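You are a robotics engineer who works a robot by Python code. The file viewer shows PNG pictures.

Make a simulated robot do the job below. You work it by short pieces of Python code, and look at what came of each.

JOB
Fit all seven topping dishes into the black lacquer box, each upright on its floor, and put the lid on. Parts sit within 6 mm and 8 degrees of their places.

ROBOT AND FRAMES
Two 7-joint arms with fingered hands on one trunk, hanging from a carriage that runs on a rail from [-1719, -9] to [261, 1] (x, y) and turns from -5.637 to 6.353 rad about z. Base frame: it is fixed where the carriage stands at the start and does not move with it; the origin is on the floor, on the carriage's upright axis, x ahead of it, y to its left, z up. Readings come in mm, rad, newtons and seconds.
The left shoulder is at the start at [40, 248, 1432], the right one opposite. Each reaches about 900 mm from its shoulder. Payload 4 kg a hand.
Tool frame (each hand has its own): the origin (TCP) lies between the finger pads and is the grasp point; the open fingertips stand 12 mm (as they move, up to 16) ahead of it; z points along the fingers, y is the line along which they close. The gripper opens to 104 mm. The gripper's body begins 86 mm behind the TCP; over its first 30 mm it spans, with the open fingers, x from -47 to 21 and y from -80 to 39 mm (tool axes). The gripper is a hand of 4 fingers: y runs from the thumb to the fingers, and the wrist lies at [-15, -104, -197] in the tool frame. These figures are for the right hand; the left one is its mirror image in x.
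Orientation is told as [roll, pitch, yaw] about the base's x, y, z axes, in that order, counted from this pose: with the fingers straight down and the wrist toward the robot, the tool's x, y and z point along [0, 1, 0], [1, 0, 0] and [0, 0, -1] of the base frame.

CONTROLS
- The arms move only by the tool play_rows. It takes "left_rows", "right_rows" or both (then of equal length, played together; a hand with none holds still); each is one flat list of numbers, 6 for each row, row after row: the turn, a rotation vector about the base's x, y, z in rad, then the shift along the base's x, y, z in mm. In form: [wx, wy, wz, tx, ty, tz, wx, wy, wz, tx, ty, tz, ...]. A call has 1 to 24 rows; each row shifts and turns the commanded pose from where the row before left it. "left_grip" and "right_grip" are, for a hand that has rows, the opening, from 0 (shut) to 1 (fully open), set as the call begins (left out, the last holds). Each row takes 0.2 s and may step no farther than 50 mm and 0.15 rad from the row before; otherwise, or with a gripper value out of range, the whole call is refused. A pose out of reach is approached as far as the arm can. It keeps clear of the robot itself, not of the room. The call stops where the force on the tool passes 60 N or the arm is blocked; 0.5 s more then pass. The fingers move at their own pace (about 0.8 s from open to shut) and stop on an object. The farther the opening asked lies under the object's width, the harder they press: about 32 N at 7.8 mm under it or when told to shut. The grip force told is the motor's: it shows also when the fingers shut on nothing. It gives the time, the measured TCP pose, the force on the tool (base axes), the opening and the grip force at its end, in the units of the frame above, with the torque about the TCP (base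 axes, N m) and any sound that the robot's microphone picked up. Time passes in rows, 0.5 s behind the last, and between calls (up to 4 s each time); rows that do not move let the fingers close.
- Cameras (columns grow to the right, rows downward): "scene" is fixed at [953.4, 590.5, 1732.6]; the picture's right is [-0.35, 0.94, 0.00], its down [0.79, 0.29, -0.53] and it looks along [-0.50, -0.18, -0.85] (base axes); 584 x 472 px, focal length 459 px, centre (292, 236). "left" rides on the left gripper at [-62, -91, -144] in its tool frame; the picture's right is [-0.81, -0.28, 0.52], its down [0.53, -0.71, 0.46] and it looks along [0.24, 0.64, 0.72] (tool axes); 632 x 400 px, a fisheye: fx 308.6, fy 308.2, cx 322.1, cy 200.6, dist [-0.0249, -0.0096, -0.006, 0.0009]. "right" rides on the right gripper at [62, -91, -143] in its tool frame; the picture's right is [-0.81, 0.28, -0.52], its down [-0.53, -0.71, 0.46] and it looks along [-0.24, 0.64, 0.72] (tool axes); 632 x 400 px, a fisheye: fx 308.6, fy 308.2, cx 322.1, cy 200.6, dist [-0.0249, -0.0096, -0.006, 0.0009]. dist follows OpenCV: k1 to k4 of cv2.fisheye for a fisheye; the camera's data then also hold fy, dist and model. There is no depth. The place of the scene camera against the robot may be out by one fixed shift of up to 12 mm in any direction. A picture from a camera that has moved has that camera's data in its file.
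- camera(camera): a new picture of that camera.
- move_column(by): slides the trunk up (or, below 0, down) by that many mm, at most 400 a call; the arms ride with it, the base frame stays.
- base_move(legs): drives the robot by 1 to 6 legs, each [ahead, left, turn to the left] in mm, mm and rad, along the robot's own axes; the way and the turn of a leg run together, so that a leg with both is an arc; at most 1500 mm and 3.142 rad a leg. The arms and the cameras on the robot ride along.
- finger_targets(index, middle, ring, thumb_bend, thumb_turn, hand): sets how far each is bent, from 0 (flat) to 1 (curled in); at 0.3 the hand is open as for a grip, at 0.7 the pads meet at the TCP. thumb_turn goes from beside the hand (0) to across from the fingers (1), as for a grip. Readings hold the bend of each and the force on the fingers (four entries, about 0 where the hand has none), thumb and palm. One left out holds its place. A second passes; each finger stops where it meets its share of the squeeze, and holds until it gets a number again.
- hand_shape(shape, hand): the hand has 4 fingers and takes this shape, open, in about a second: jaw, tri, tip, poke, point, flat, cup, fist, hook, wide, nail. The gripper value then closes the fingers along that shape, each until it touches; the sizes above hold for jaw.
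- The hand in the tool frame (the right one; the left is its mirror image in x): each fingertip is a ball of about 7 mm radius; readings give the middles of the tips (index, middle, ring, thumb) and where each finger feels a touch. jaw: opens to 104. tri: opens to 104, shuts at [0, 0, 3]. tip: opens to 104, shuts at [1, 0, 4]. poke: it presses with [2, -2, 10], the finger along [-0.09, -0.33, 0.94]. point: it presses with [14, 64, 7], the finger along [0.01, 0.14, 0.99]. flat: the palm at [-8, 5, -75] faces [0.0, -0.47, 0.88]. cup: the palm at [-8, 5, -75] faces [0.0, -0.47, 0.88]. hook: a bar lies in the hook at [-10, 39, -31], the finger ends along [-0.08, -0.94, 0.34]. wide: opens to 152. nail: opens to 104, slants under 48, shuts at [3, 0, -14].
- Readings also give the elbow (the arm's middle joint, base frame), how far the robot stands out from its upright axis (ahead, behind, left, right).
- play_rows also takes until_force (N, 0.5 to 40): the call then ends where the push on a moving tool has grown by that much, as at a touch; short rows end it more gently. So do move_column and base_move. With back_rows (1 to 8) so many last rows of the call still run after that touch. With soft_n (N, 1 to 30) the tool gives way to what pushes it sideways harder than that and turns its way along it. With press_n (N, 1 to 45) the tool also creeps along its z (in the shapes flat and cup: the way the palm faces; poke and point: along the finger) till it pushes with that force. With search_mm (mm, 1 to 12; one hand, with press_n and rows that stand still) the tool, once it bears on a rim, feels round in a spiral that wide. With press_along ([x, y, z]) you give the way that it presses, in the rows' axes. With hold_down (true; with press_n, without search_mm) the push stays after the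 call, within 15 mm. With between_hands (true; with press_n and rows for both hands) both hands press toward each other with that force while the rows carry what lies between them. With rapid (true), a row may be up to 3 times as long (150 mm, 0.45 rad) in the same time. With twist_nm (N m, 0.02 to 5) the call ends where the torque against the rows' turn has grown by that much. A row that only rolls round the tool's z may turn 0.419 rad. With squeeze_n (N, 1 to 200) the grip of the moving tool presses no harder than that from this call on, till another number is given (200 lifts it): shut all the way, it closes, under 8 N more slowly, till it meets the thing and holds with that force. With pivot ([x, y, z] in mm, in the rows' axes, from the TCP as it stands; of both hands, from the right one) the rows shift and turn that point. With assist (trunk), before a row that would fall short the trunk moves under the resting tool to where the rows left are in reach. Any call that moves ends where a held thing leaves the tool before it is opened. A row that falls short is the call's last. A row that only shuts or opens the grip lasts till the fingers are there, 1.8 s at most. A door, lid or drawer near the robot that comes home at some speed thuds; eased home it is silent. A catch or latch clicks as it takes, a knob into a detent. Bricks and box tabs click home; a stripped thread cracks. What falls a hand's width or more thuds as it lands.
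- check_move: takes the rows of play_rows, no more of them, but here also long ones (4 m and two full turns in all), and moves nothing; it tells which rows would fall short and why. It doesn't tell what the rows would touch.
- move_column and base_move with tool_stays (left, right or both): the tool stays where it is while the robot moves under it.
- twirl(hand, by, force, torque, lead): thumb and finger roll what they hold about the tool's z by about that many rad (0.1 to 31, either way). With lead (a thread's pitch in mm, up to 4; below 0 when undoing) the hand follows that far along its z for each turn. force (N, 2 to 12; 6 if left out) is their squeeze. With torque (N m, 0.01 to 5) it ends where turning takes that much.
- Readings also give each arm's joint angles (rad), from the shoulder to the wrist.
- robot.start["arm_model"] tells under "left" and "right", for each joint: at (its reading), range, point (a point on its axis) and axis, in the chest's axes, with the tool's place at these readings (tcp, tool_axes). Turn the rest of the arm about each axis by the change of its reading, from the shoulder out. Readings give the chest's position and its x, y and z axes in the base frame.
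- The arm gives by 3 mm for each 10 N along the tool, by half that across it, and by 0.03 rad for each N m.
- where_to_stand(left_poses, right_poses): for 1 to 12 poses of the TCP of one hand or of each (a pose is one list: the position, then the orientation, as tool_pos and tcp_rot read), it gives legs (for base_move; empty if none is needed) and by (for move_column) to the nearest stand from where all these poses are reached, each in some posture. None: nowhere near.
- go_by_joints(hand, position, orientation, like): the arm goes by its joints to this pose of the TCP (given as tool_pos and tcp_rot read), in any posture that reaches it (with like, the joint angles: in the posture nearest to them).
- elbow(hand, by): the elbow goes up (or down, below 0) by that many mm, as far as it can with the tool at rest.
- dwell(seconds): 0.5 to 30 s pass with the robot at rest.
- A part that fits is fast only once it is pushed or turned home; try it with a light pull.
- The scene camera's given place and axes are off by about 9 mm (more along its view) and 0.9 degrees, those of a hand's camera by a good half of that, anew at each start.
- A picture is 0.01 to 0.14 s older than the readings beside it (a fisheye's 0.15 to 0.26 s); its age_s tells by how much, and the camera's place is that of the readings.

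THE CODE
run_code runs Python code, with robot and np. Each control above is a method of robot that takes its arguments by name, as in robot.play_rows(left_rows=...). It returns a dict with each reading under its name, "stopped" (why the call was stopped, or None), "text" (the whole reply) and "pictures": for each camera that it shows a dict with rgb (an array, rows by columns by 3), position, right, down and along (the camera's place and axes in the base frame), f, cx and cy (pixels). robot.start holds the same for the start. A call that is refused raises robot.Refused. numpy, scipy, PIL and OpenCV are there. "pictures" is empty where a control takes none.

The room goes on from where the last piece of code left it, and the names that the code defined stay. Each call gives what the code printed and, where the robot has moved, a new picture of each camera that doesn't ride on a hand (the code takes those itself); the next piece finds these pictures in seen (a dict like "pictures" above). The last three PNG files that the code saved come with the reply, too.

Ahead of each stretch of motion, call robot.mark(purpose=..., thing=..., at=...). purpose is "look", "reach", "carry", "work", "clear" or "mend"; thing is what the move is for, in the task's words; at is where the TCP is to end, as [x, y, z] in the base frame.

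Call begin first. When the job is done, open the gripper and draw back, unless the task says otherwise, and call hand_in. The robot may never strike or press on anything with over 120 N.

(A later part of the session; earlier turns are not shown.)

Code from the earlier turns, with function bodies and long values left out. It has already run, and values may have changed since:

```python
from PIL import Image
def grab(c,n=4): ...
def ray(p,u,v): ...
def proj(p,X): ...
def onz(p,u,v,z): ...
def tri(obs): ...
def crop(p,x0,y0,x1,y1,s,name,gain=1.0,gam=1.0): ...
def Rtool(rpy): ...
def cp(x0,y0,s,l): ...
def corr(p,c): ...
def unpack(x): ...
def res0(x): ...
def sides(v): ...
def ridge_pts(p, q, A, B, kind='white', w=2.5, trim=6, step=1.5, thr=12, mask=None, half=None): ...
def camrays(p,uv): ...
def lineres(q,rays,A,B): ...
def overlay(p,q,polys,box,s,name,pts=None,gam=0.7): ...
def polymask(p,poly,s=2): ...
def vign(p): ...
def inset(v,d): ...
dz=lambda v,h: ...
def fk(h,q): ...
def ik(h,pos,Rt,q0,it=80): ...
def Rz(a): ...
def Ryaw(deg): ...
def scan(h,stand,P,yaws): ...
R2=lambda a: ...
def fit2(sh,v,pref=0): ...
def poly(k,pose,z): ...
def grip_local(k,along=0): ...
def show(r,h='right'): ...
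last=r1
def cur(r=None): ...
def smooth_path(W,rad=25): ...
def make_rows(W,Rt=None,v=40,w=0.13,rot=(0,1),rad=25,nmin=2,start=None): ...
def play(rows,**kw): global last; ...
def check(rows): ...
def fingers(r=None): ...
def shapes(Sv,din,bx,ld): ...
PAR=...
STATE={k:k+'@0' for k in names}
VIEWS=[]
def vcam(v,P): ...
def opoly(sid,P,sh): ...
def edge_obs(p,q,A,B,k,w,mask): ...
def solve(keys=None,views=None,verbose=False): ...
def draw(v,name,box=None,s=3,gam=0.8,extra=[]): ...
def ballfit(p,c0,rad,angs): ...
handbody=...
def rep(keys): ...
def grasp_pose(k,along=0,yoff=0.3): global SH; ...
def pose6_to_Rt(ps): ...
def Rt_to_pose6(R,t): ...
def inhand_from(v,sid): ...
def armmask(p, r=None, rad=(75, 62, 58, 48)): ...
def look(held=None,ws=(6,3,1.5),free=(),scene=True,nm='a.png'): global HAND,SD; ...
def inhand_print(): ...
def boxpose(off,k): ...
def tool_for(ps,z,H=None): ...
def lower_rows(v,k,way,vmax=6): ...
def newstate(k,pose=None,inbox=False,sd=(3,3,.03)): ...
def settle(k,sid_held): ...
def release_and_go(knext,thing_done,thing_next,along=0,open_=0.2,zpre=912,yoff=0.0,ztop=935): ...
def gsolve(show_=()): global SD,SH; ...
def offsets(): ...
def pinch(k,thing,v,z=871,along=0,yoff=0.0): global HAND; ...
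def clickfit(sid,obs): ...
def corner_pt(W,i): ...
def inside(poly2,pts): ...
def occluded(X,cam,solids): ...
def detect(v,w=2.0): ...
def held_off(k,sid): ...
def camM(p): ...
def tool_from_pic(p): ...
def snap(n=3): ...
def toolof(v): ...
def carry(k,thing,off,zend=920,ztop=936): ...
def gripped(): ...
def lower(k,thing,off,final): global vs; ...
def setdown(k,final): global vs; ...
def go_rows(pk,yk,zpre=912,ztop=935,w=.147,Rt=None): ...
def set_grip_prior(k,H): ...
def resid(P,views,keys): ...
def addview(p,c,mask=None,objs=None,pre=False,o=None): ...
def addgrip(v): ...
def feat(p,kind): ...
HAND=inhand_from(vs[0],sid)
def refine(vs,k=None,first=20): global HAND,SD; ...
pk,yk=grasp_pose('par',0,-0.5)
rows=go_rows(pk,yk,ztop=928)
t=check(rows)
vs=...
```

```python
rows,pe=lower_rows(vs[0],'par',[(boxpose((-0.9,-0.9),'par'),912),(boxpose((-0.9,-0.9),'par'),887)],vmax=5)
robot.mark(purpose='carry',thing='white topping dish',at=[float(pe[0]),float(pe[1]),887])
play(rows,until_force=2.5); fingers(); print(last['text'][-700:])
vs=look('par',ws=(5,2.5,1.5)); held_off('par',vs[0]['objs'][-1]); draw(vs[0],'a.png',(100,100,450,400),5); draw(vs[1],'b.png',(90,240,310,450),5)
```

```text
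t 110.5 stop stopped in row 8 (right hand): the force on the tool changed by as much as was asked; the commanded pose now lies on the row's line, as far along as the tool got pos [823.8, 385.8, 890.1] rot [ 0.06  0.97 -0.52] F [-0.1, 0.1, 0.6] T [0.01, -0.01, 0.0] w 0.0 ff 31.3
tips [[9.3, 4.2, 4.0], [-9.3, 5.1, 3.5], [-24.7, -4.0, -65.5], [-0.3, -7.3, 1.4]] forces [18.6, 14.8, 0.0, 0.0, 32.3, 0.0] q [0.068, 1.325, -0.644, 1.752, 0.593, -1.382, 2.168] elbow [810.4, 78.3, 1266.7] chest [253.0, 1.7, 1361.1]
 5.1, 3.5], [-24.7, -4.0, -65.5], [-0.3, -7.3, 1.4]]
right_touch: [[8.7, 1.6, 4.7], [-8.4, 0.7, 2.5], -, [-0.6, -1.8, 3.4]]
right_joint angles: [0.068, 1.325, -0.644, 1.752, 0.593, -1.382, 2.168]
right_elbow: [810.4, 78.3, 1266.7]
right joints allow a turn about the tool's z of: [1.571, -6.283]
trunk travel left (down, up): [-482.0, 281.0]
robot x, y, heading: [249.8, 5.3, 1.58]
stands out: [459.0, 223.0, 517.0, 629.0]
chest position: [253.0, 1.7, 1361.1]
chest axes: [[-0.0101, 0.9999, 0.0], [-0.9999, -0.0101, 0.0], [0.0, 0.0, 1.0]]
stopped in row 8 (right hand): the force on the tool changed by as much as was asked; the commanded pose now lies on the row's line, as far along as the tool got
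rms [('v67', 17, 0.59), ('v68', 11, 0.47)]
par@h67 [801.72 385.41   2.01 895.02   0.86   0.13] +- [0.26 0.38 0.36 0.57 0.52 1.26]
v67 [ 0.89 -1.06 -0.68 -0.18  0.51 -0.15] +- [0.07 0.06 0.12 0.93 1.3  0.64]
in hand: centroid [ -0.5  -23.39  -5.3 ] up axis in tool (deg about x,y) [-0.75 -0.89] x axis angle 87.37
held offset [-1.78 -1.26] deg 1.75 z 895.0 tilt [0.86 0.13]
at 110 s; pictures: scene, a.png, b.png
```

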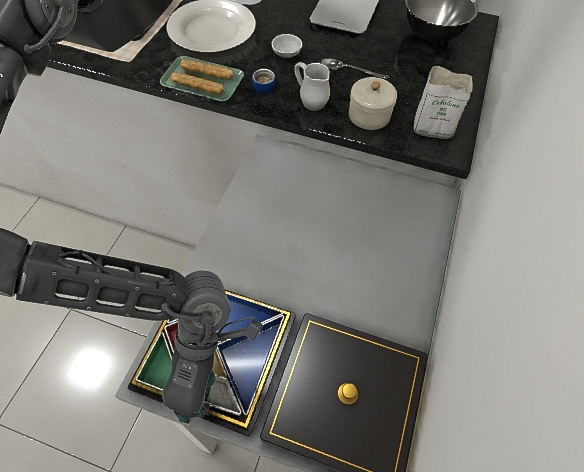

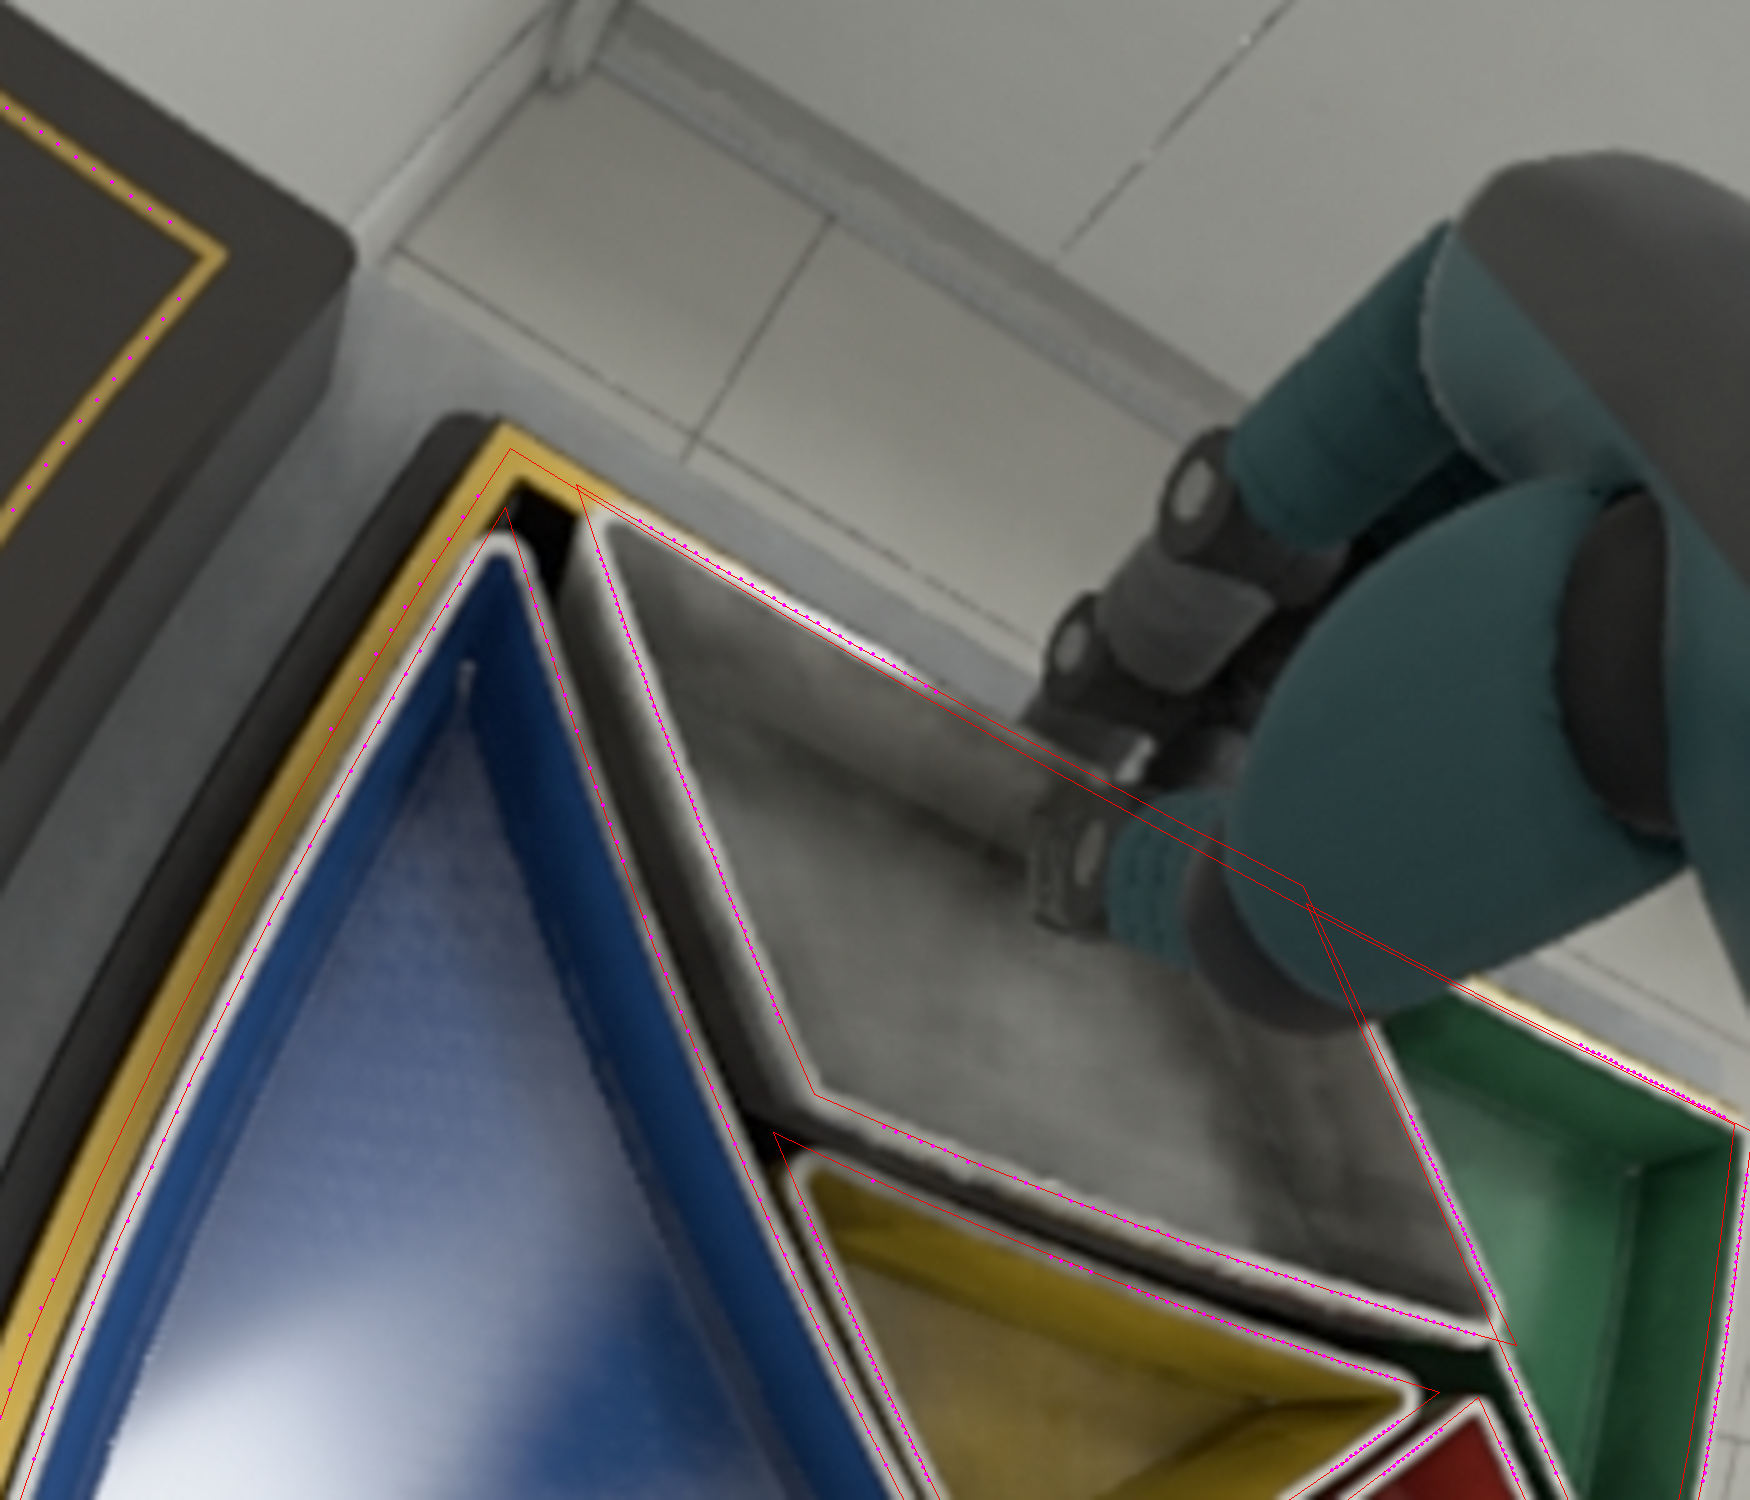

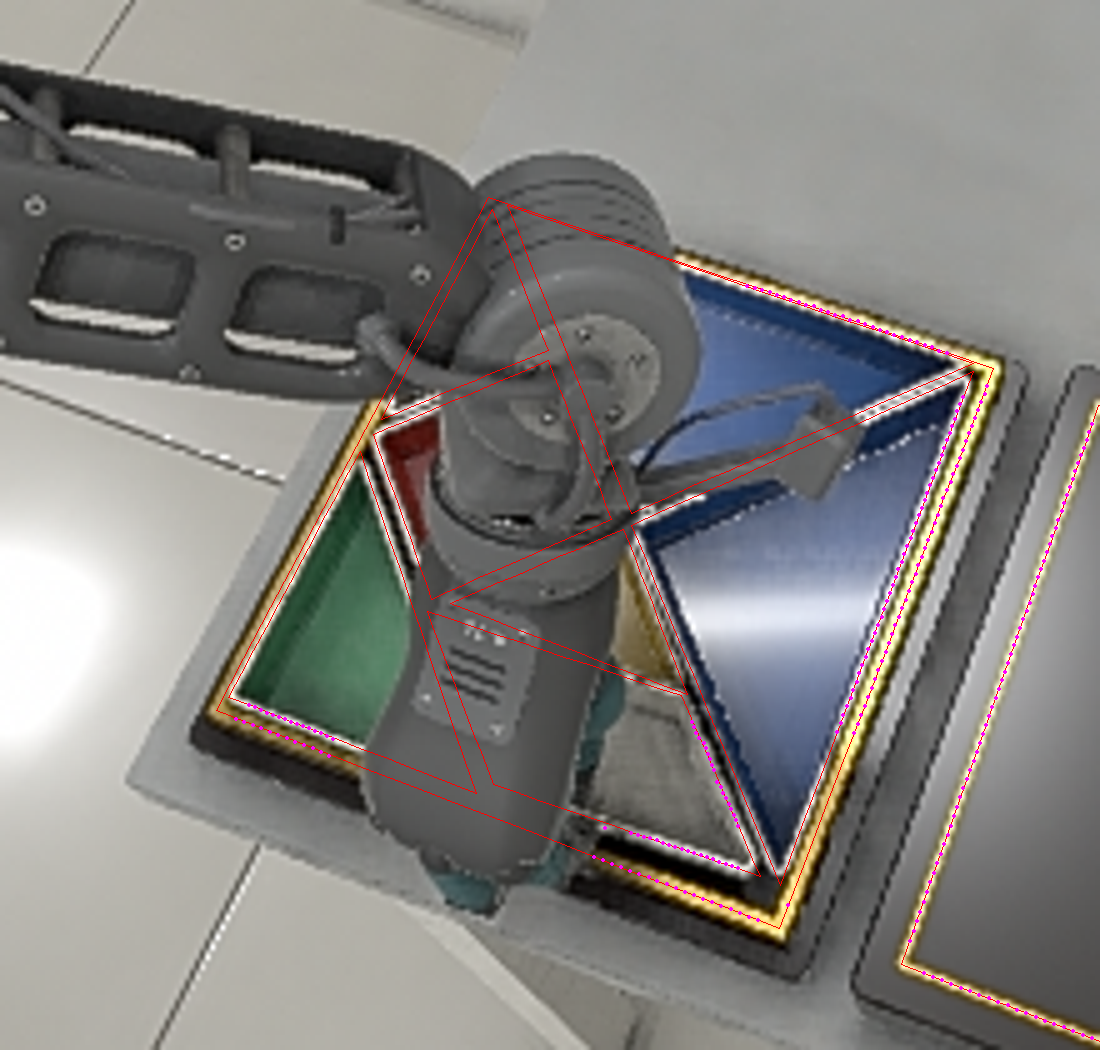

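```python
robot.mark(purpose='clear',thing='white topping dish',at=[824,386,893])
play([[0,0,0,0,0,0.5],[0,0,0,0,0,1.5]],right_grip=0.1); fingers(); print([l for l in last['text'].split('\n') if 'sound' in l or 'touch' in l])
hid=vs[0]['objs'][-1]; settle('par',hid)
vs=look(None,ws=(5,2.5,1.5),free=['par']); offsets(); draw(vs[0],'a.png',(100,100,450,400),5)
```

```text
t 112.0 stop None pos [824.2, 385.0, 891.6] rot [ 0.06  0.97 -0.52] F [-0.2, -0.3, -0.4] T [0.0, 0.0, 0.01] w 11.1 ff 0.1
tips [[7.9, 12.1, 4.0], [-9.7, 12.1, 4.1], [-24.8, -7.6, -55.9], [-0.4, -13.5, 3.2]] forces [0.0, 0.0, 0.0, 0.1, 0.0, 0.0] q [0.066, 1.33, -0.641, 1.758, 0.599, -1.384, 2.168] elbow [809.9, 81.8, 1267.7] chest [252.9, 1.7, 1361.1]
[]
rms [('v69', 17, 1.66), ('v70', 12, 0.48)]
par@69 [804.4  386.08   0.96] +- [0.16 0.27 0.16]
v69 [ 0.49 -0.56 -0.57  0.11  1.   -0.29] +- [0.08 0.06 0.12 0.96 1.31 0.65]
   green offset [ 2.17 -1.31] deg -0.14
   blueA offset [-2.54  2.35] deg 0.03
   red offset [-0.77 -0.39] deg 0.31
   yelA offset [-1.97  2.08] deg -0.63
   par offset [ 0.91 -0.6 ] deg 0.7
   yelB offset [-1.87  0.35] deg -0.01
   blueB offset [-1.96  1.52] deg 0.54
at 112 s; pictures: scene, a.png
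```

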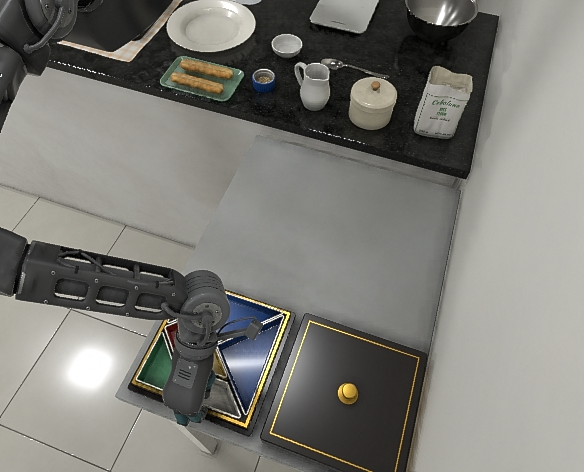

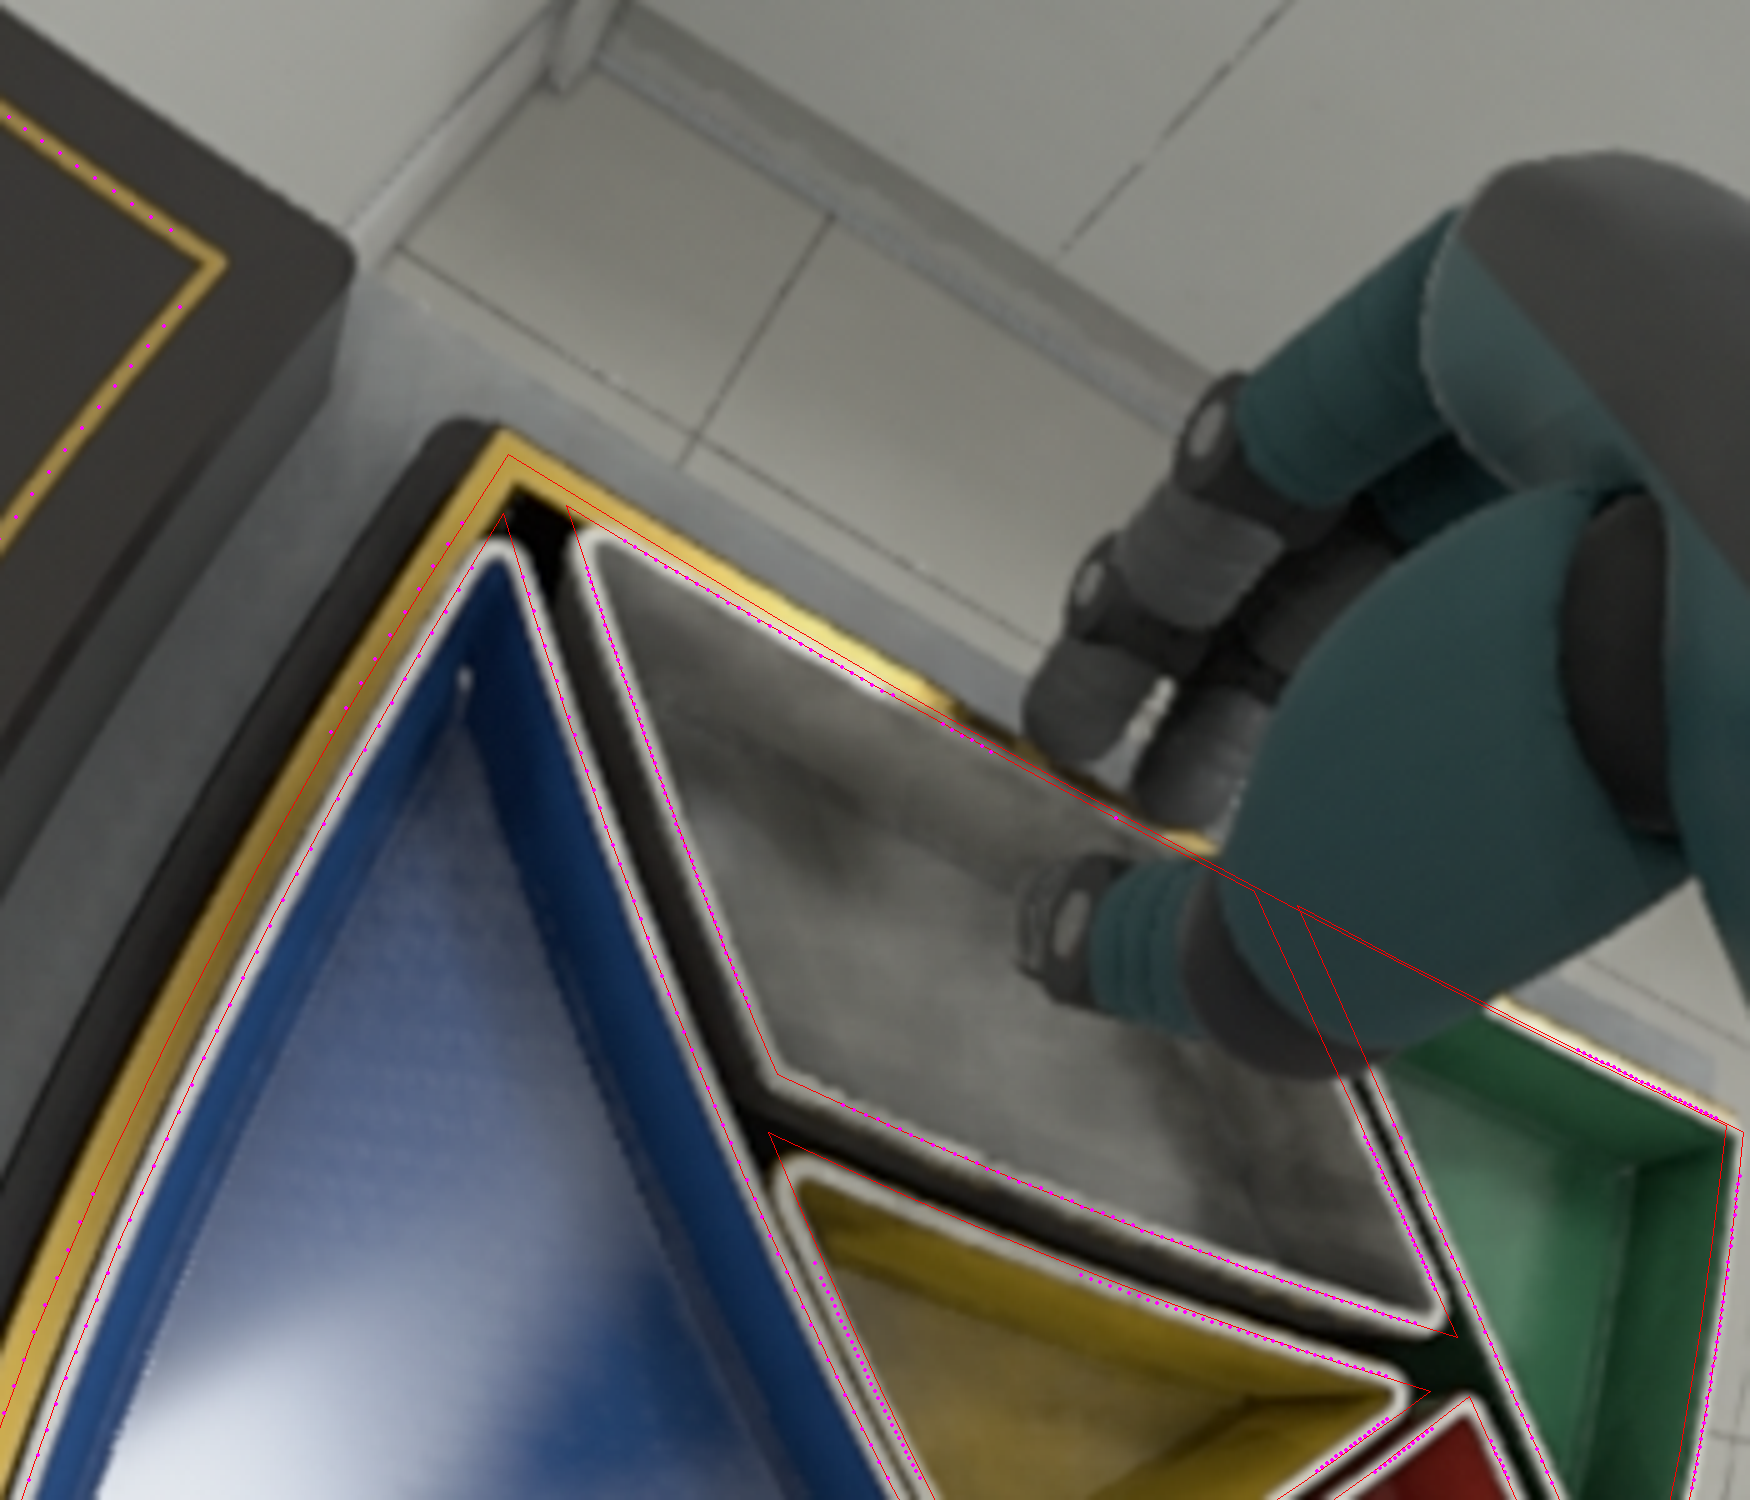

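```python
Lc=PAR['lid@0'][:2]; zl=PAR['z'][2]; print(PAR['lid@0'],zl)
an=np.linspace(0,2*np.pi,36,endpoint=False)
circ=lambda r,z: np.c_[Lc[0]+r*np.cos(an),Lc[1]+r*np.sin(an),np.full(36,z)]
ims=[]
for i in (35,47,9):
    v=VIEWS[i]; q=vcam(v,PAR); c=proj(q,np.r_[Lc,zl+12])[0]; box=(int(c[0]-35),max(0,int(c[1]-30)),int(c[0]+35),max(0,int(c[1]-30))+60)
    ims.append(overlay(v['p'],q,[(circ(18,zl+1),'cyan'),(circ(13,zl+24),'red'),(circ(13,zl+19),'lime'),(circ(9.5,zl+2),'blue')],box,9,'tmp.png',gam=.8))
    ims.append(crop(v['p'],*box,9,'tmp.png',gam=.8))
o=Image.new('RGB',(630*3,540*2))
for j,im in enumerate(ims): o.paste(im,(630*(j//2),540*(j%2)))
o.save('a.png')
import os; os.remove('tmp.png')
rows=go_rows(Lc,50,zpre=935,ztop=945); print(len(rows)); t=check(rows)
```

```text
[723.73 620.45   0.  ] 881.8821942332918
12
check: 12 every row is in reach
right fingertips at the last pose, as now bent (base frame): [[725.0, 635.0, 931.0], [738.0, 624.0, 931.0], [738.0, 599.0, 991.0], [715.0, 611.0, 932.0]]
at 112 s; pictures: scene, a.png
```

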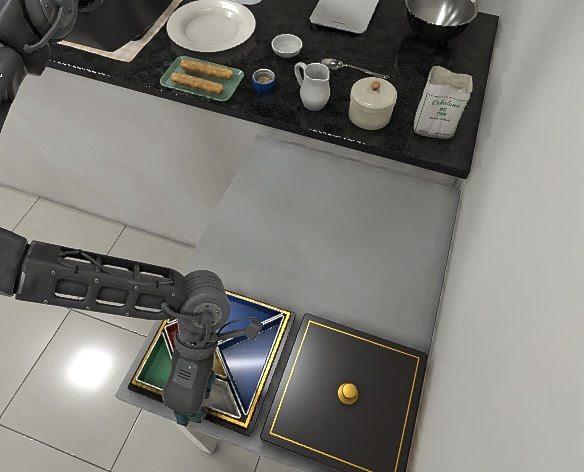

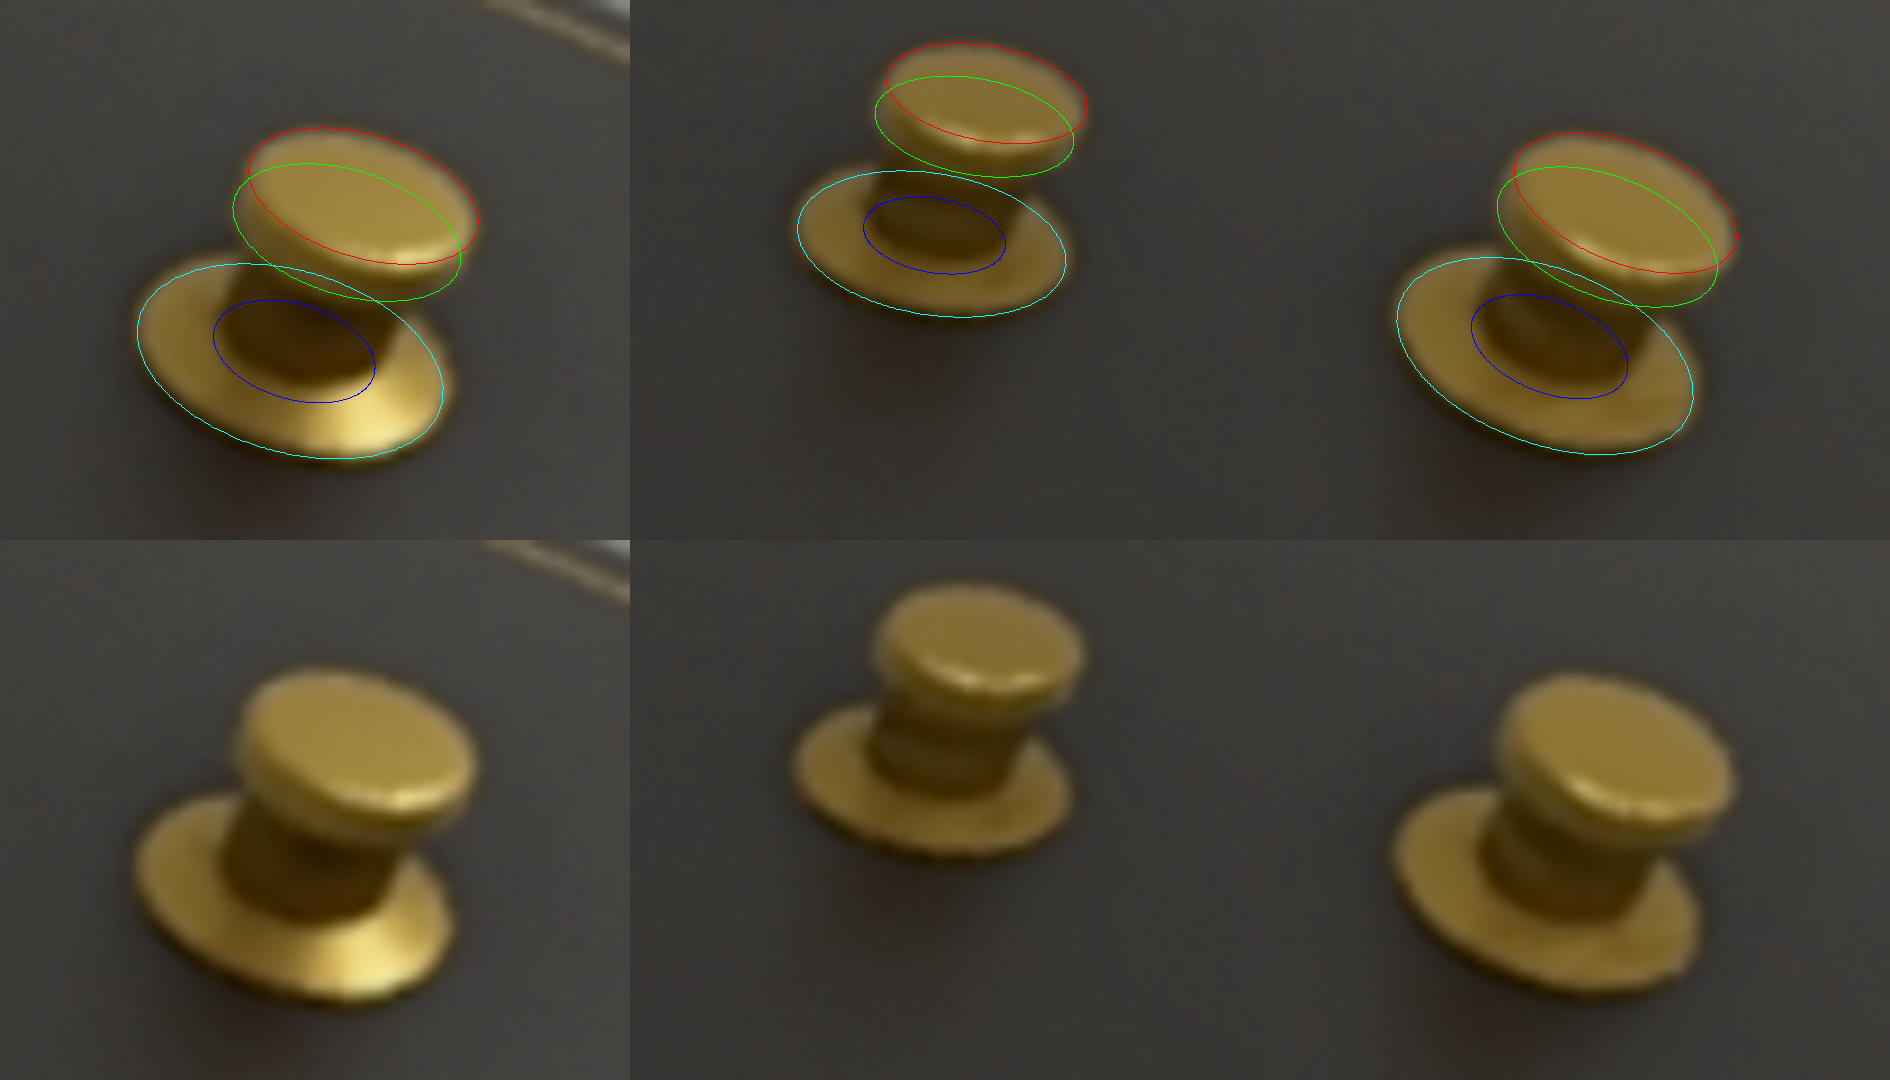

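```python
rows=go_rows(Lc,50,zpre=932,ztop=942)[1:]
robot.mark(purpose='reach',thing='lid',at=[float(Lc[0]),float(Lc[1]),897])
play(rows,right_grip=0.42); fingers()
newstate('yelA',inbox=True,sd=(1.5,1.5,.02))
vprev=vs; 
for v in vprev: v['objs']=list(STATE.values()); detect(v,2)
SD=solve([STATE['yelA'],STATE['par'],vprev[0]['id']],vprev)
vs=look(None,ws=(5,2.5,1.5)); offsets(); crop(vs[1]['p'],115,260,315,445,7,'b.png',gam=.8); draw(vs[1],'c.png',(115,260,315,445),7)
```

```text
t 114.6 stop None pos [722.8, 621.1, 933.1] rot [-0.17 -0.23 50.02] F [-0.7, 0.7, -1.7] T [0.01, -0.01, 0.01] w 43.7 ff 0.0
tips [[8.6, 29.1, 4.2], [-8.9, 29.7, 3.9], [-25.4, -7.6, -54.5], [-1.0, -30.1, 2.3]] forces [0.0, 0.1, 0.0, 0.0, 0.1, 0.0] q [0.597, 0.881, -0.745, 1.361, 0.438, -1.119, 1.15] elbow [738.1, 190.4, 1189.5] chest [252.5, 1.6, 1362.7]
rms [('v71', 4, 0.69), ('v72', 18, 0.32)]
v71 [-0.15 -1.26  0.91 -0.56  0.44 -1.4 ] +- [0.13 0.21 0.2  1.4  1.36 1.04]
   green offset [ 2.17 -1.31] deg -0.14
   blueA offset [-2.54  2.35] deg 0.03
   red offset [-0.77 -0.39] deg 0.31
   yelA offset [-2.44  2.34] deg 0.47
   par offset [ 0.92 -0.52] deg 0.7
   yelB offset [-1.87  0.35] deg -0.01
   blueB offset [-1.96  1.52] deg 0.54
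at 115 s; pictures: scene, a.png, b.png, c.png
```

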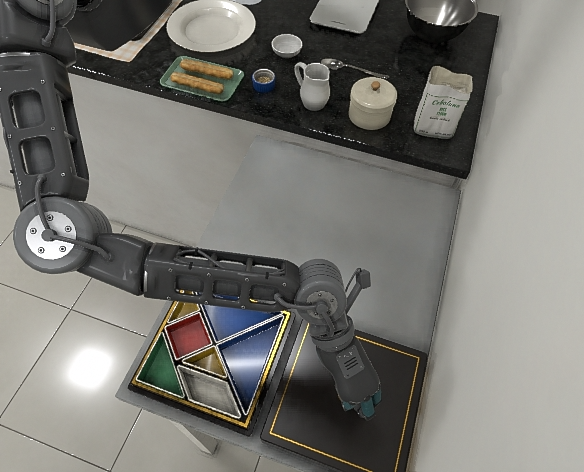

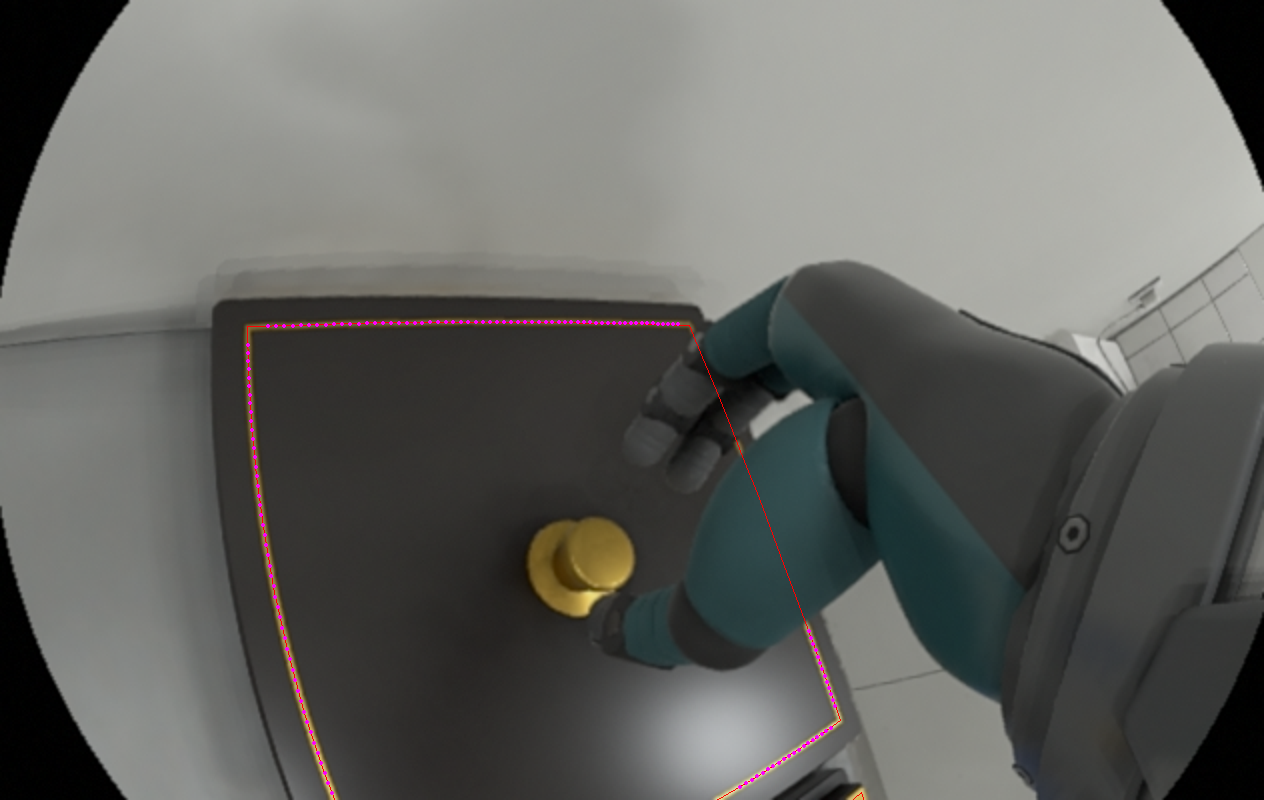

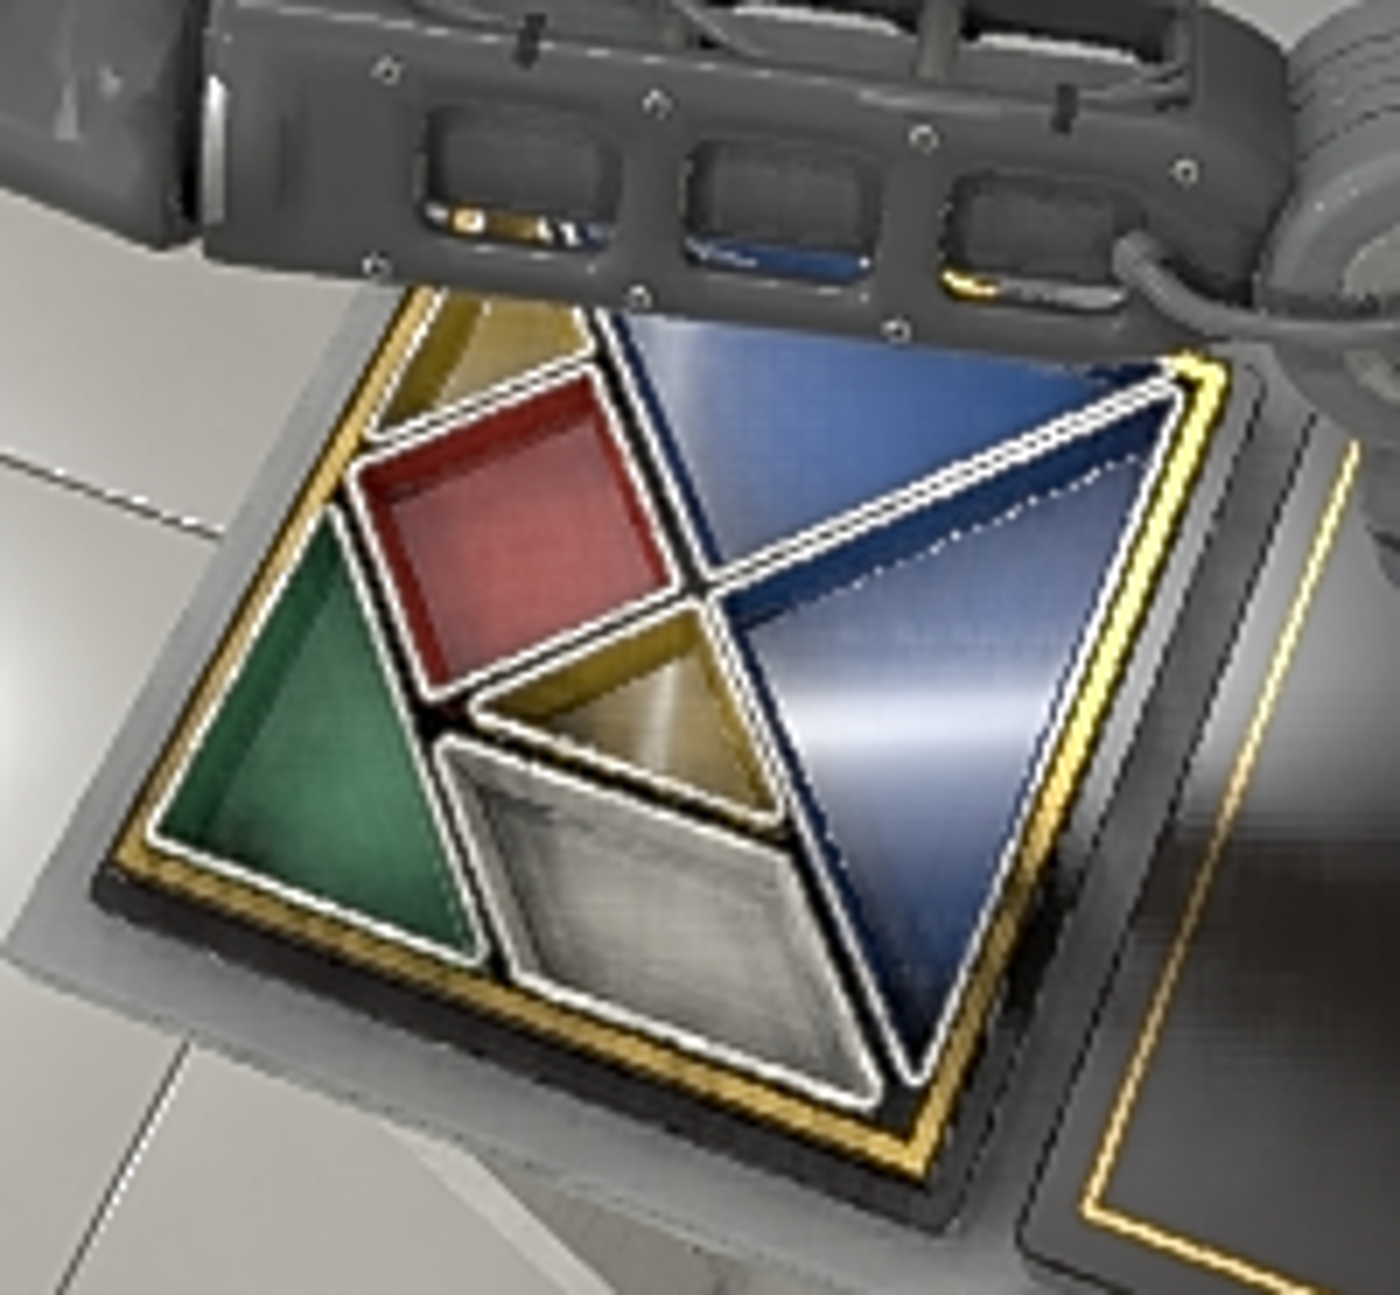

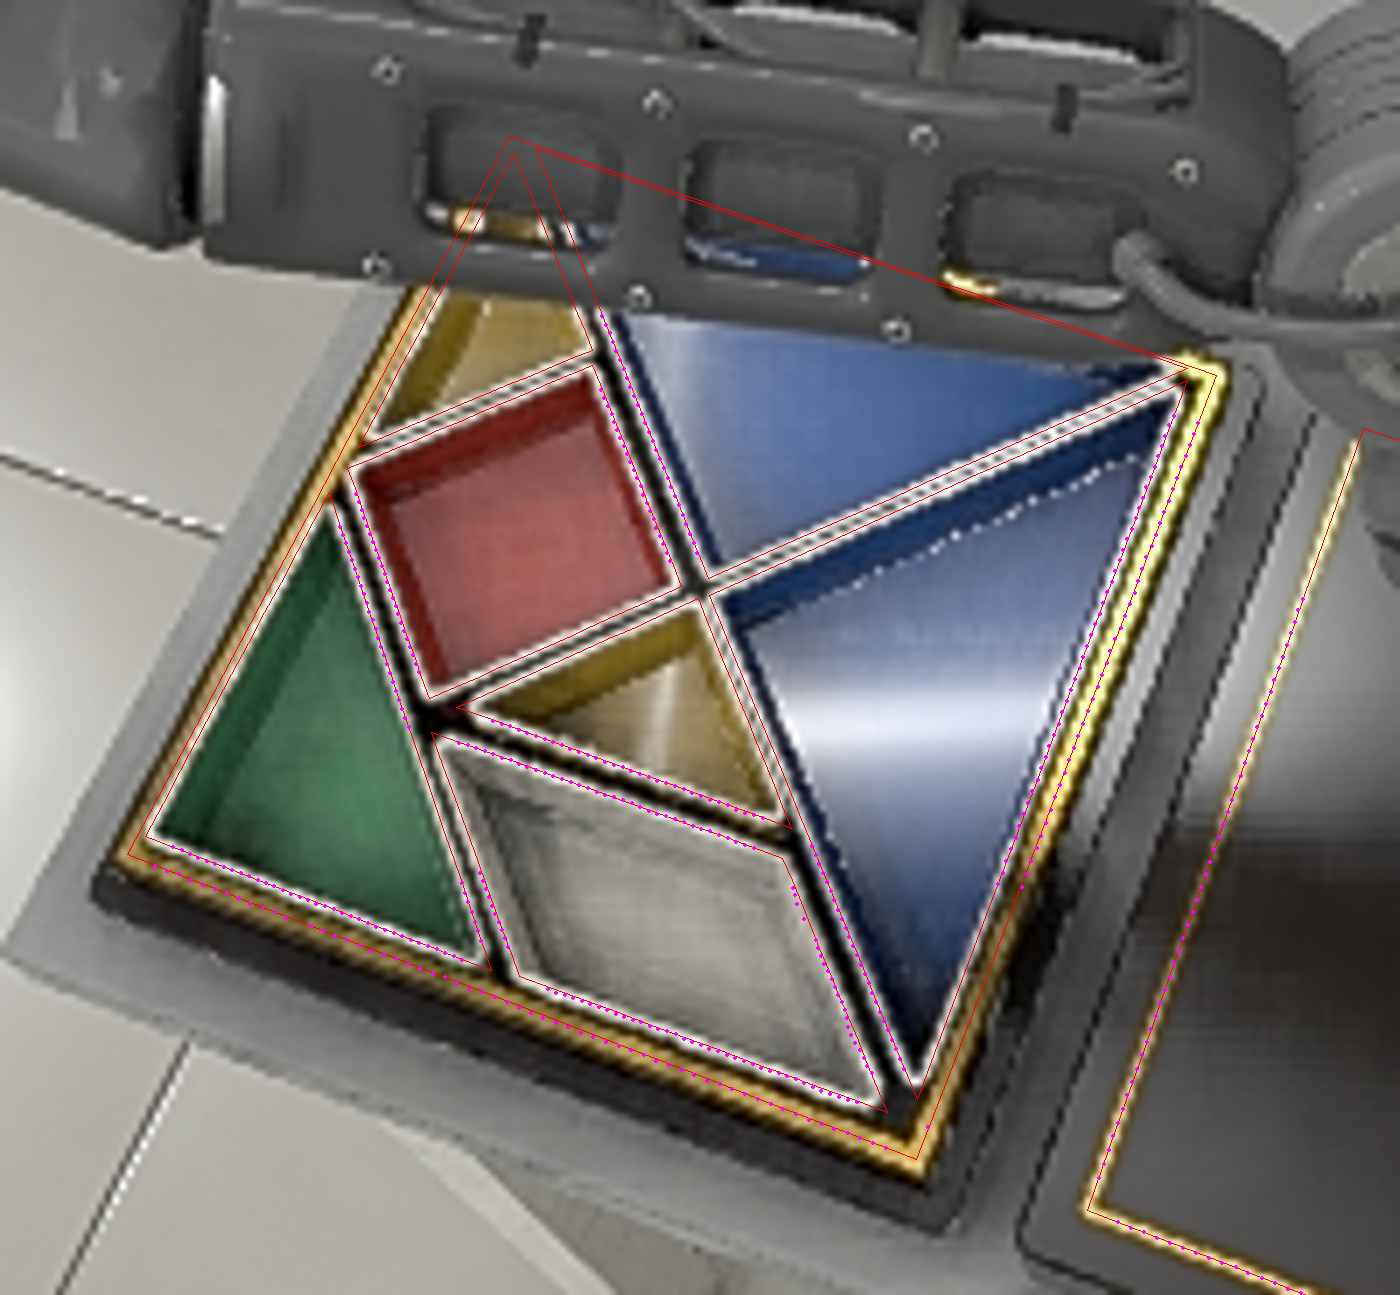

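```python
y50=np.array([np.cos(np.radians(50)),np.sin(np.radians(50))])
robot.mark(purpose='reach',thing='lid',at=[float(Lc[0]),float(Lc[1]),897])
play(make_rows([np.r_[Lc-0.5*y50,898.5]],Ryaw(50),v=14,start=toolof(vs[0])))
p=snap(3); vg=addview(p,'R',handbody)
for w in (4,1.5): detect(vg,w); solve([vg['id']],[vg])
print('at grasp',toolof(vg)[0])
play(np.zeros((2,6)),right_grip=0.0); fingers(); print([l for l in last['text'].split('\n') if 'sound' in l or 'touch' in l])
HAND=inhand_from(vg,'lid@0'); inhand_print()
G=snap(2); crop(G,220,160,420,340,6,'c.png',gam=.7)
if gripped():
    robot.mark(purpose='carry',thing='lid',at=[725,360,907])
    p0,_=cur(); play(make_rows([p0+[0,-2,15],p0+[0,-8,58]],v=15)); fingers()
    vs=look('lid',ws=(10,5,2,1.5)); draw(vs[1],'b.png',(230,280,450,472),5)
```

```text
t 115.7 stop None pos [725.0, 621.3, 896.4] rot [ 0.63  0.06 49.85] F [0.0, 0.5, -0.5] T [0.03, 0.01, -0.01] w 43.7 ff 0.0
at grasp [724.57 621.4  897.86]
t 118.0 stop None pos [724.1, 620.1, 896.2] rot [ 0.4   0.11 49.79] F [-0.7, 0.1, 0.5] T [0.02, -0.11, -0.07] w 9.0 ff 32.2
tips [[14.6, 9.2, 4.4], [-6.0, 11.2, 2.4], [-24.9, -5.6, -63.0], [2.6, -16.4, 2.8]] forces [12.3, 24.9, 0.0, 0.0, 30.0, 0.0] q [0.574, 0.833, -0.752, 1.271, 0.407, -1.037, 1.161] elbow [724.9, 191.4, 1180.9] chest [252.4, 1.5, 1362.7]
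['right_touch: [[10.5, 6.0, 2.9], [-3.0, 6.9, 6.2], -, [1.1, -11.9, 2.4]]']
in hand: centroid [-0.14 -1.23 15.98] up axis in tool (deg about x,y) [ 0.59 -0.13] x axis angle 139.65
t 119.7 stop None pos [723.2, 612.9, 956.1] rot [ 0.57  0.11 49.9 ] F [-0.2, -0.1, -2.9] T [-0.05, 0.01, -0.04] w 9.8 ff 32.0
tips [[9.5, 10.9, 3.9], [-10.0, 12.8, 3.4], [-25.3, -3.8, -67.1], [-0.2, -14.1, 2.1]] forces [25.0, 26.7, 0.0, 0.0, 27.1, 0.0] q [0.592, 0.939, -0.73, 1.443, 0.483, -1.157, 1.159] elbow [748.3, 181.9, 1202.0] chest [252.5, -0.0, 1362.1]
rms [('v74', 4, 0.15), ('v75', 18, 0.36)]
lid@h74 [725.98 612.78  -3.41 940.72  -3.02   4.79] +- [0.28 0.21 0.09 0.73 0.2  0.18]
v74 [ 0.94  0.64 -0.35  0.01 -0.15  0.32] +- [0.3  0.3  0.74 1.49 1.49 1.35]
in hand: centroid [-1.58  0.84 14.48] up axis in tool (deg about x,y) [-1.13  5.29] x axis angle 143.45
at 120 s; pictures: scene, c.png, a.png, b.png
```

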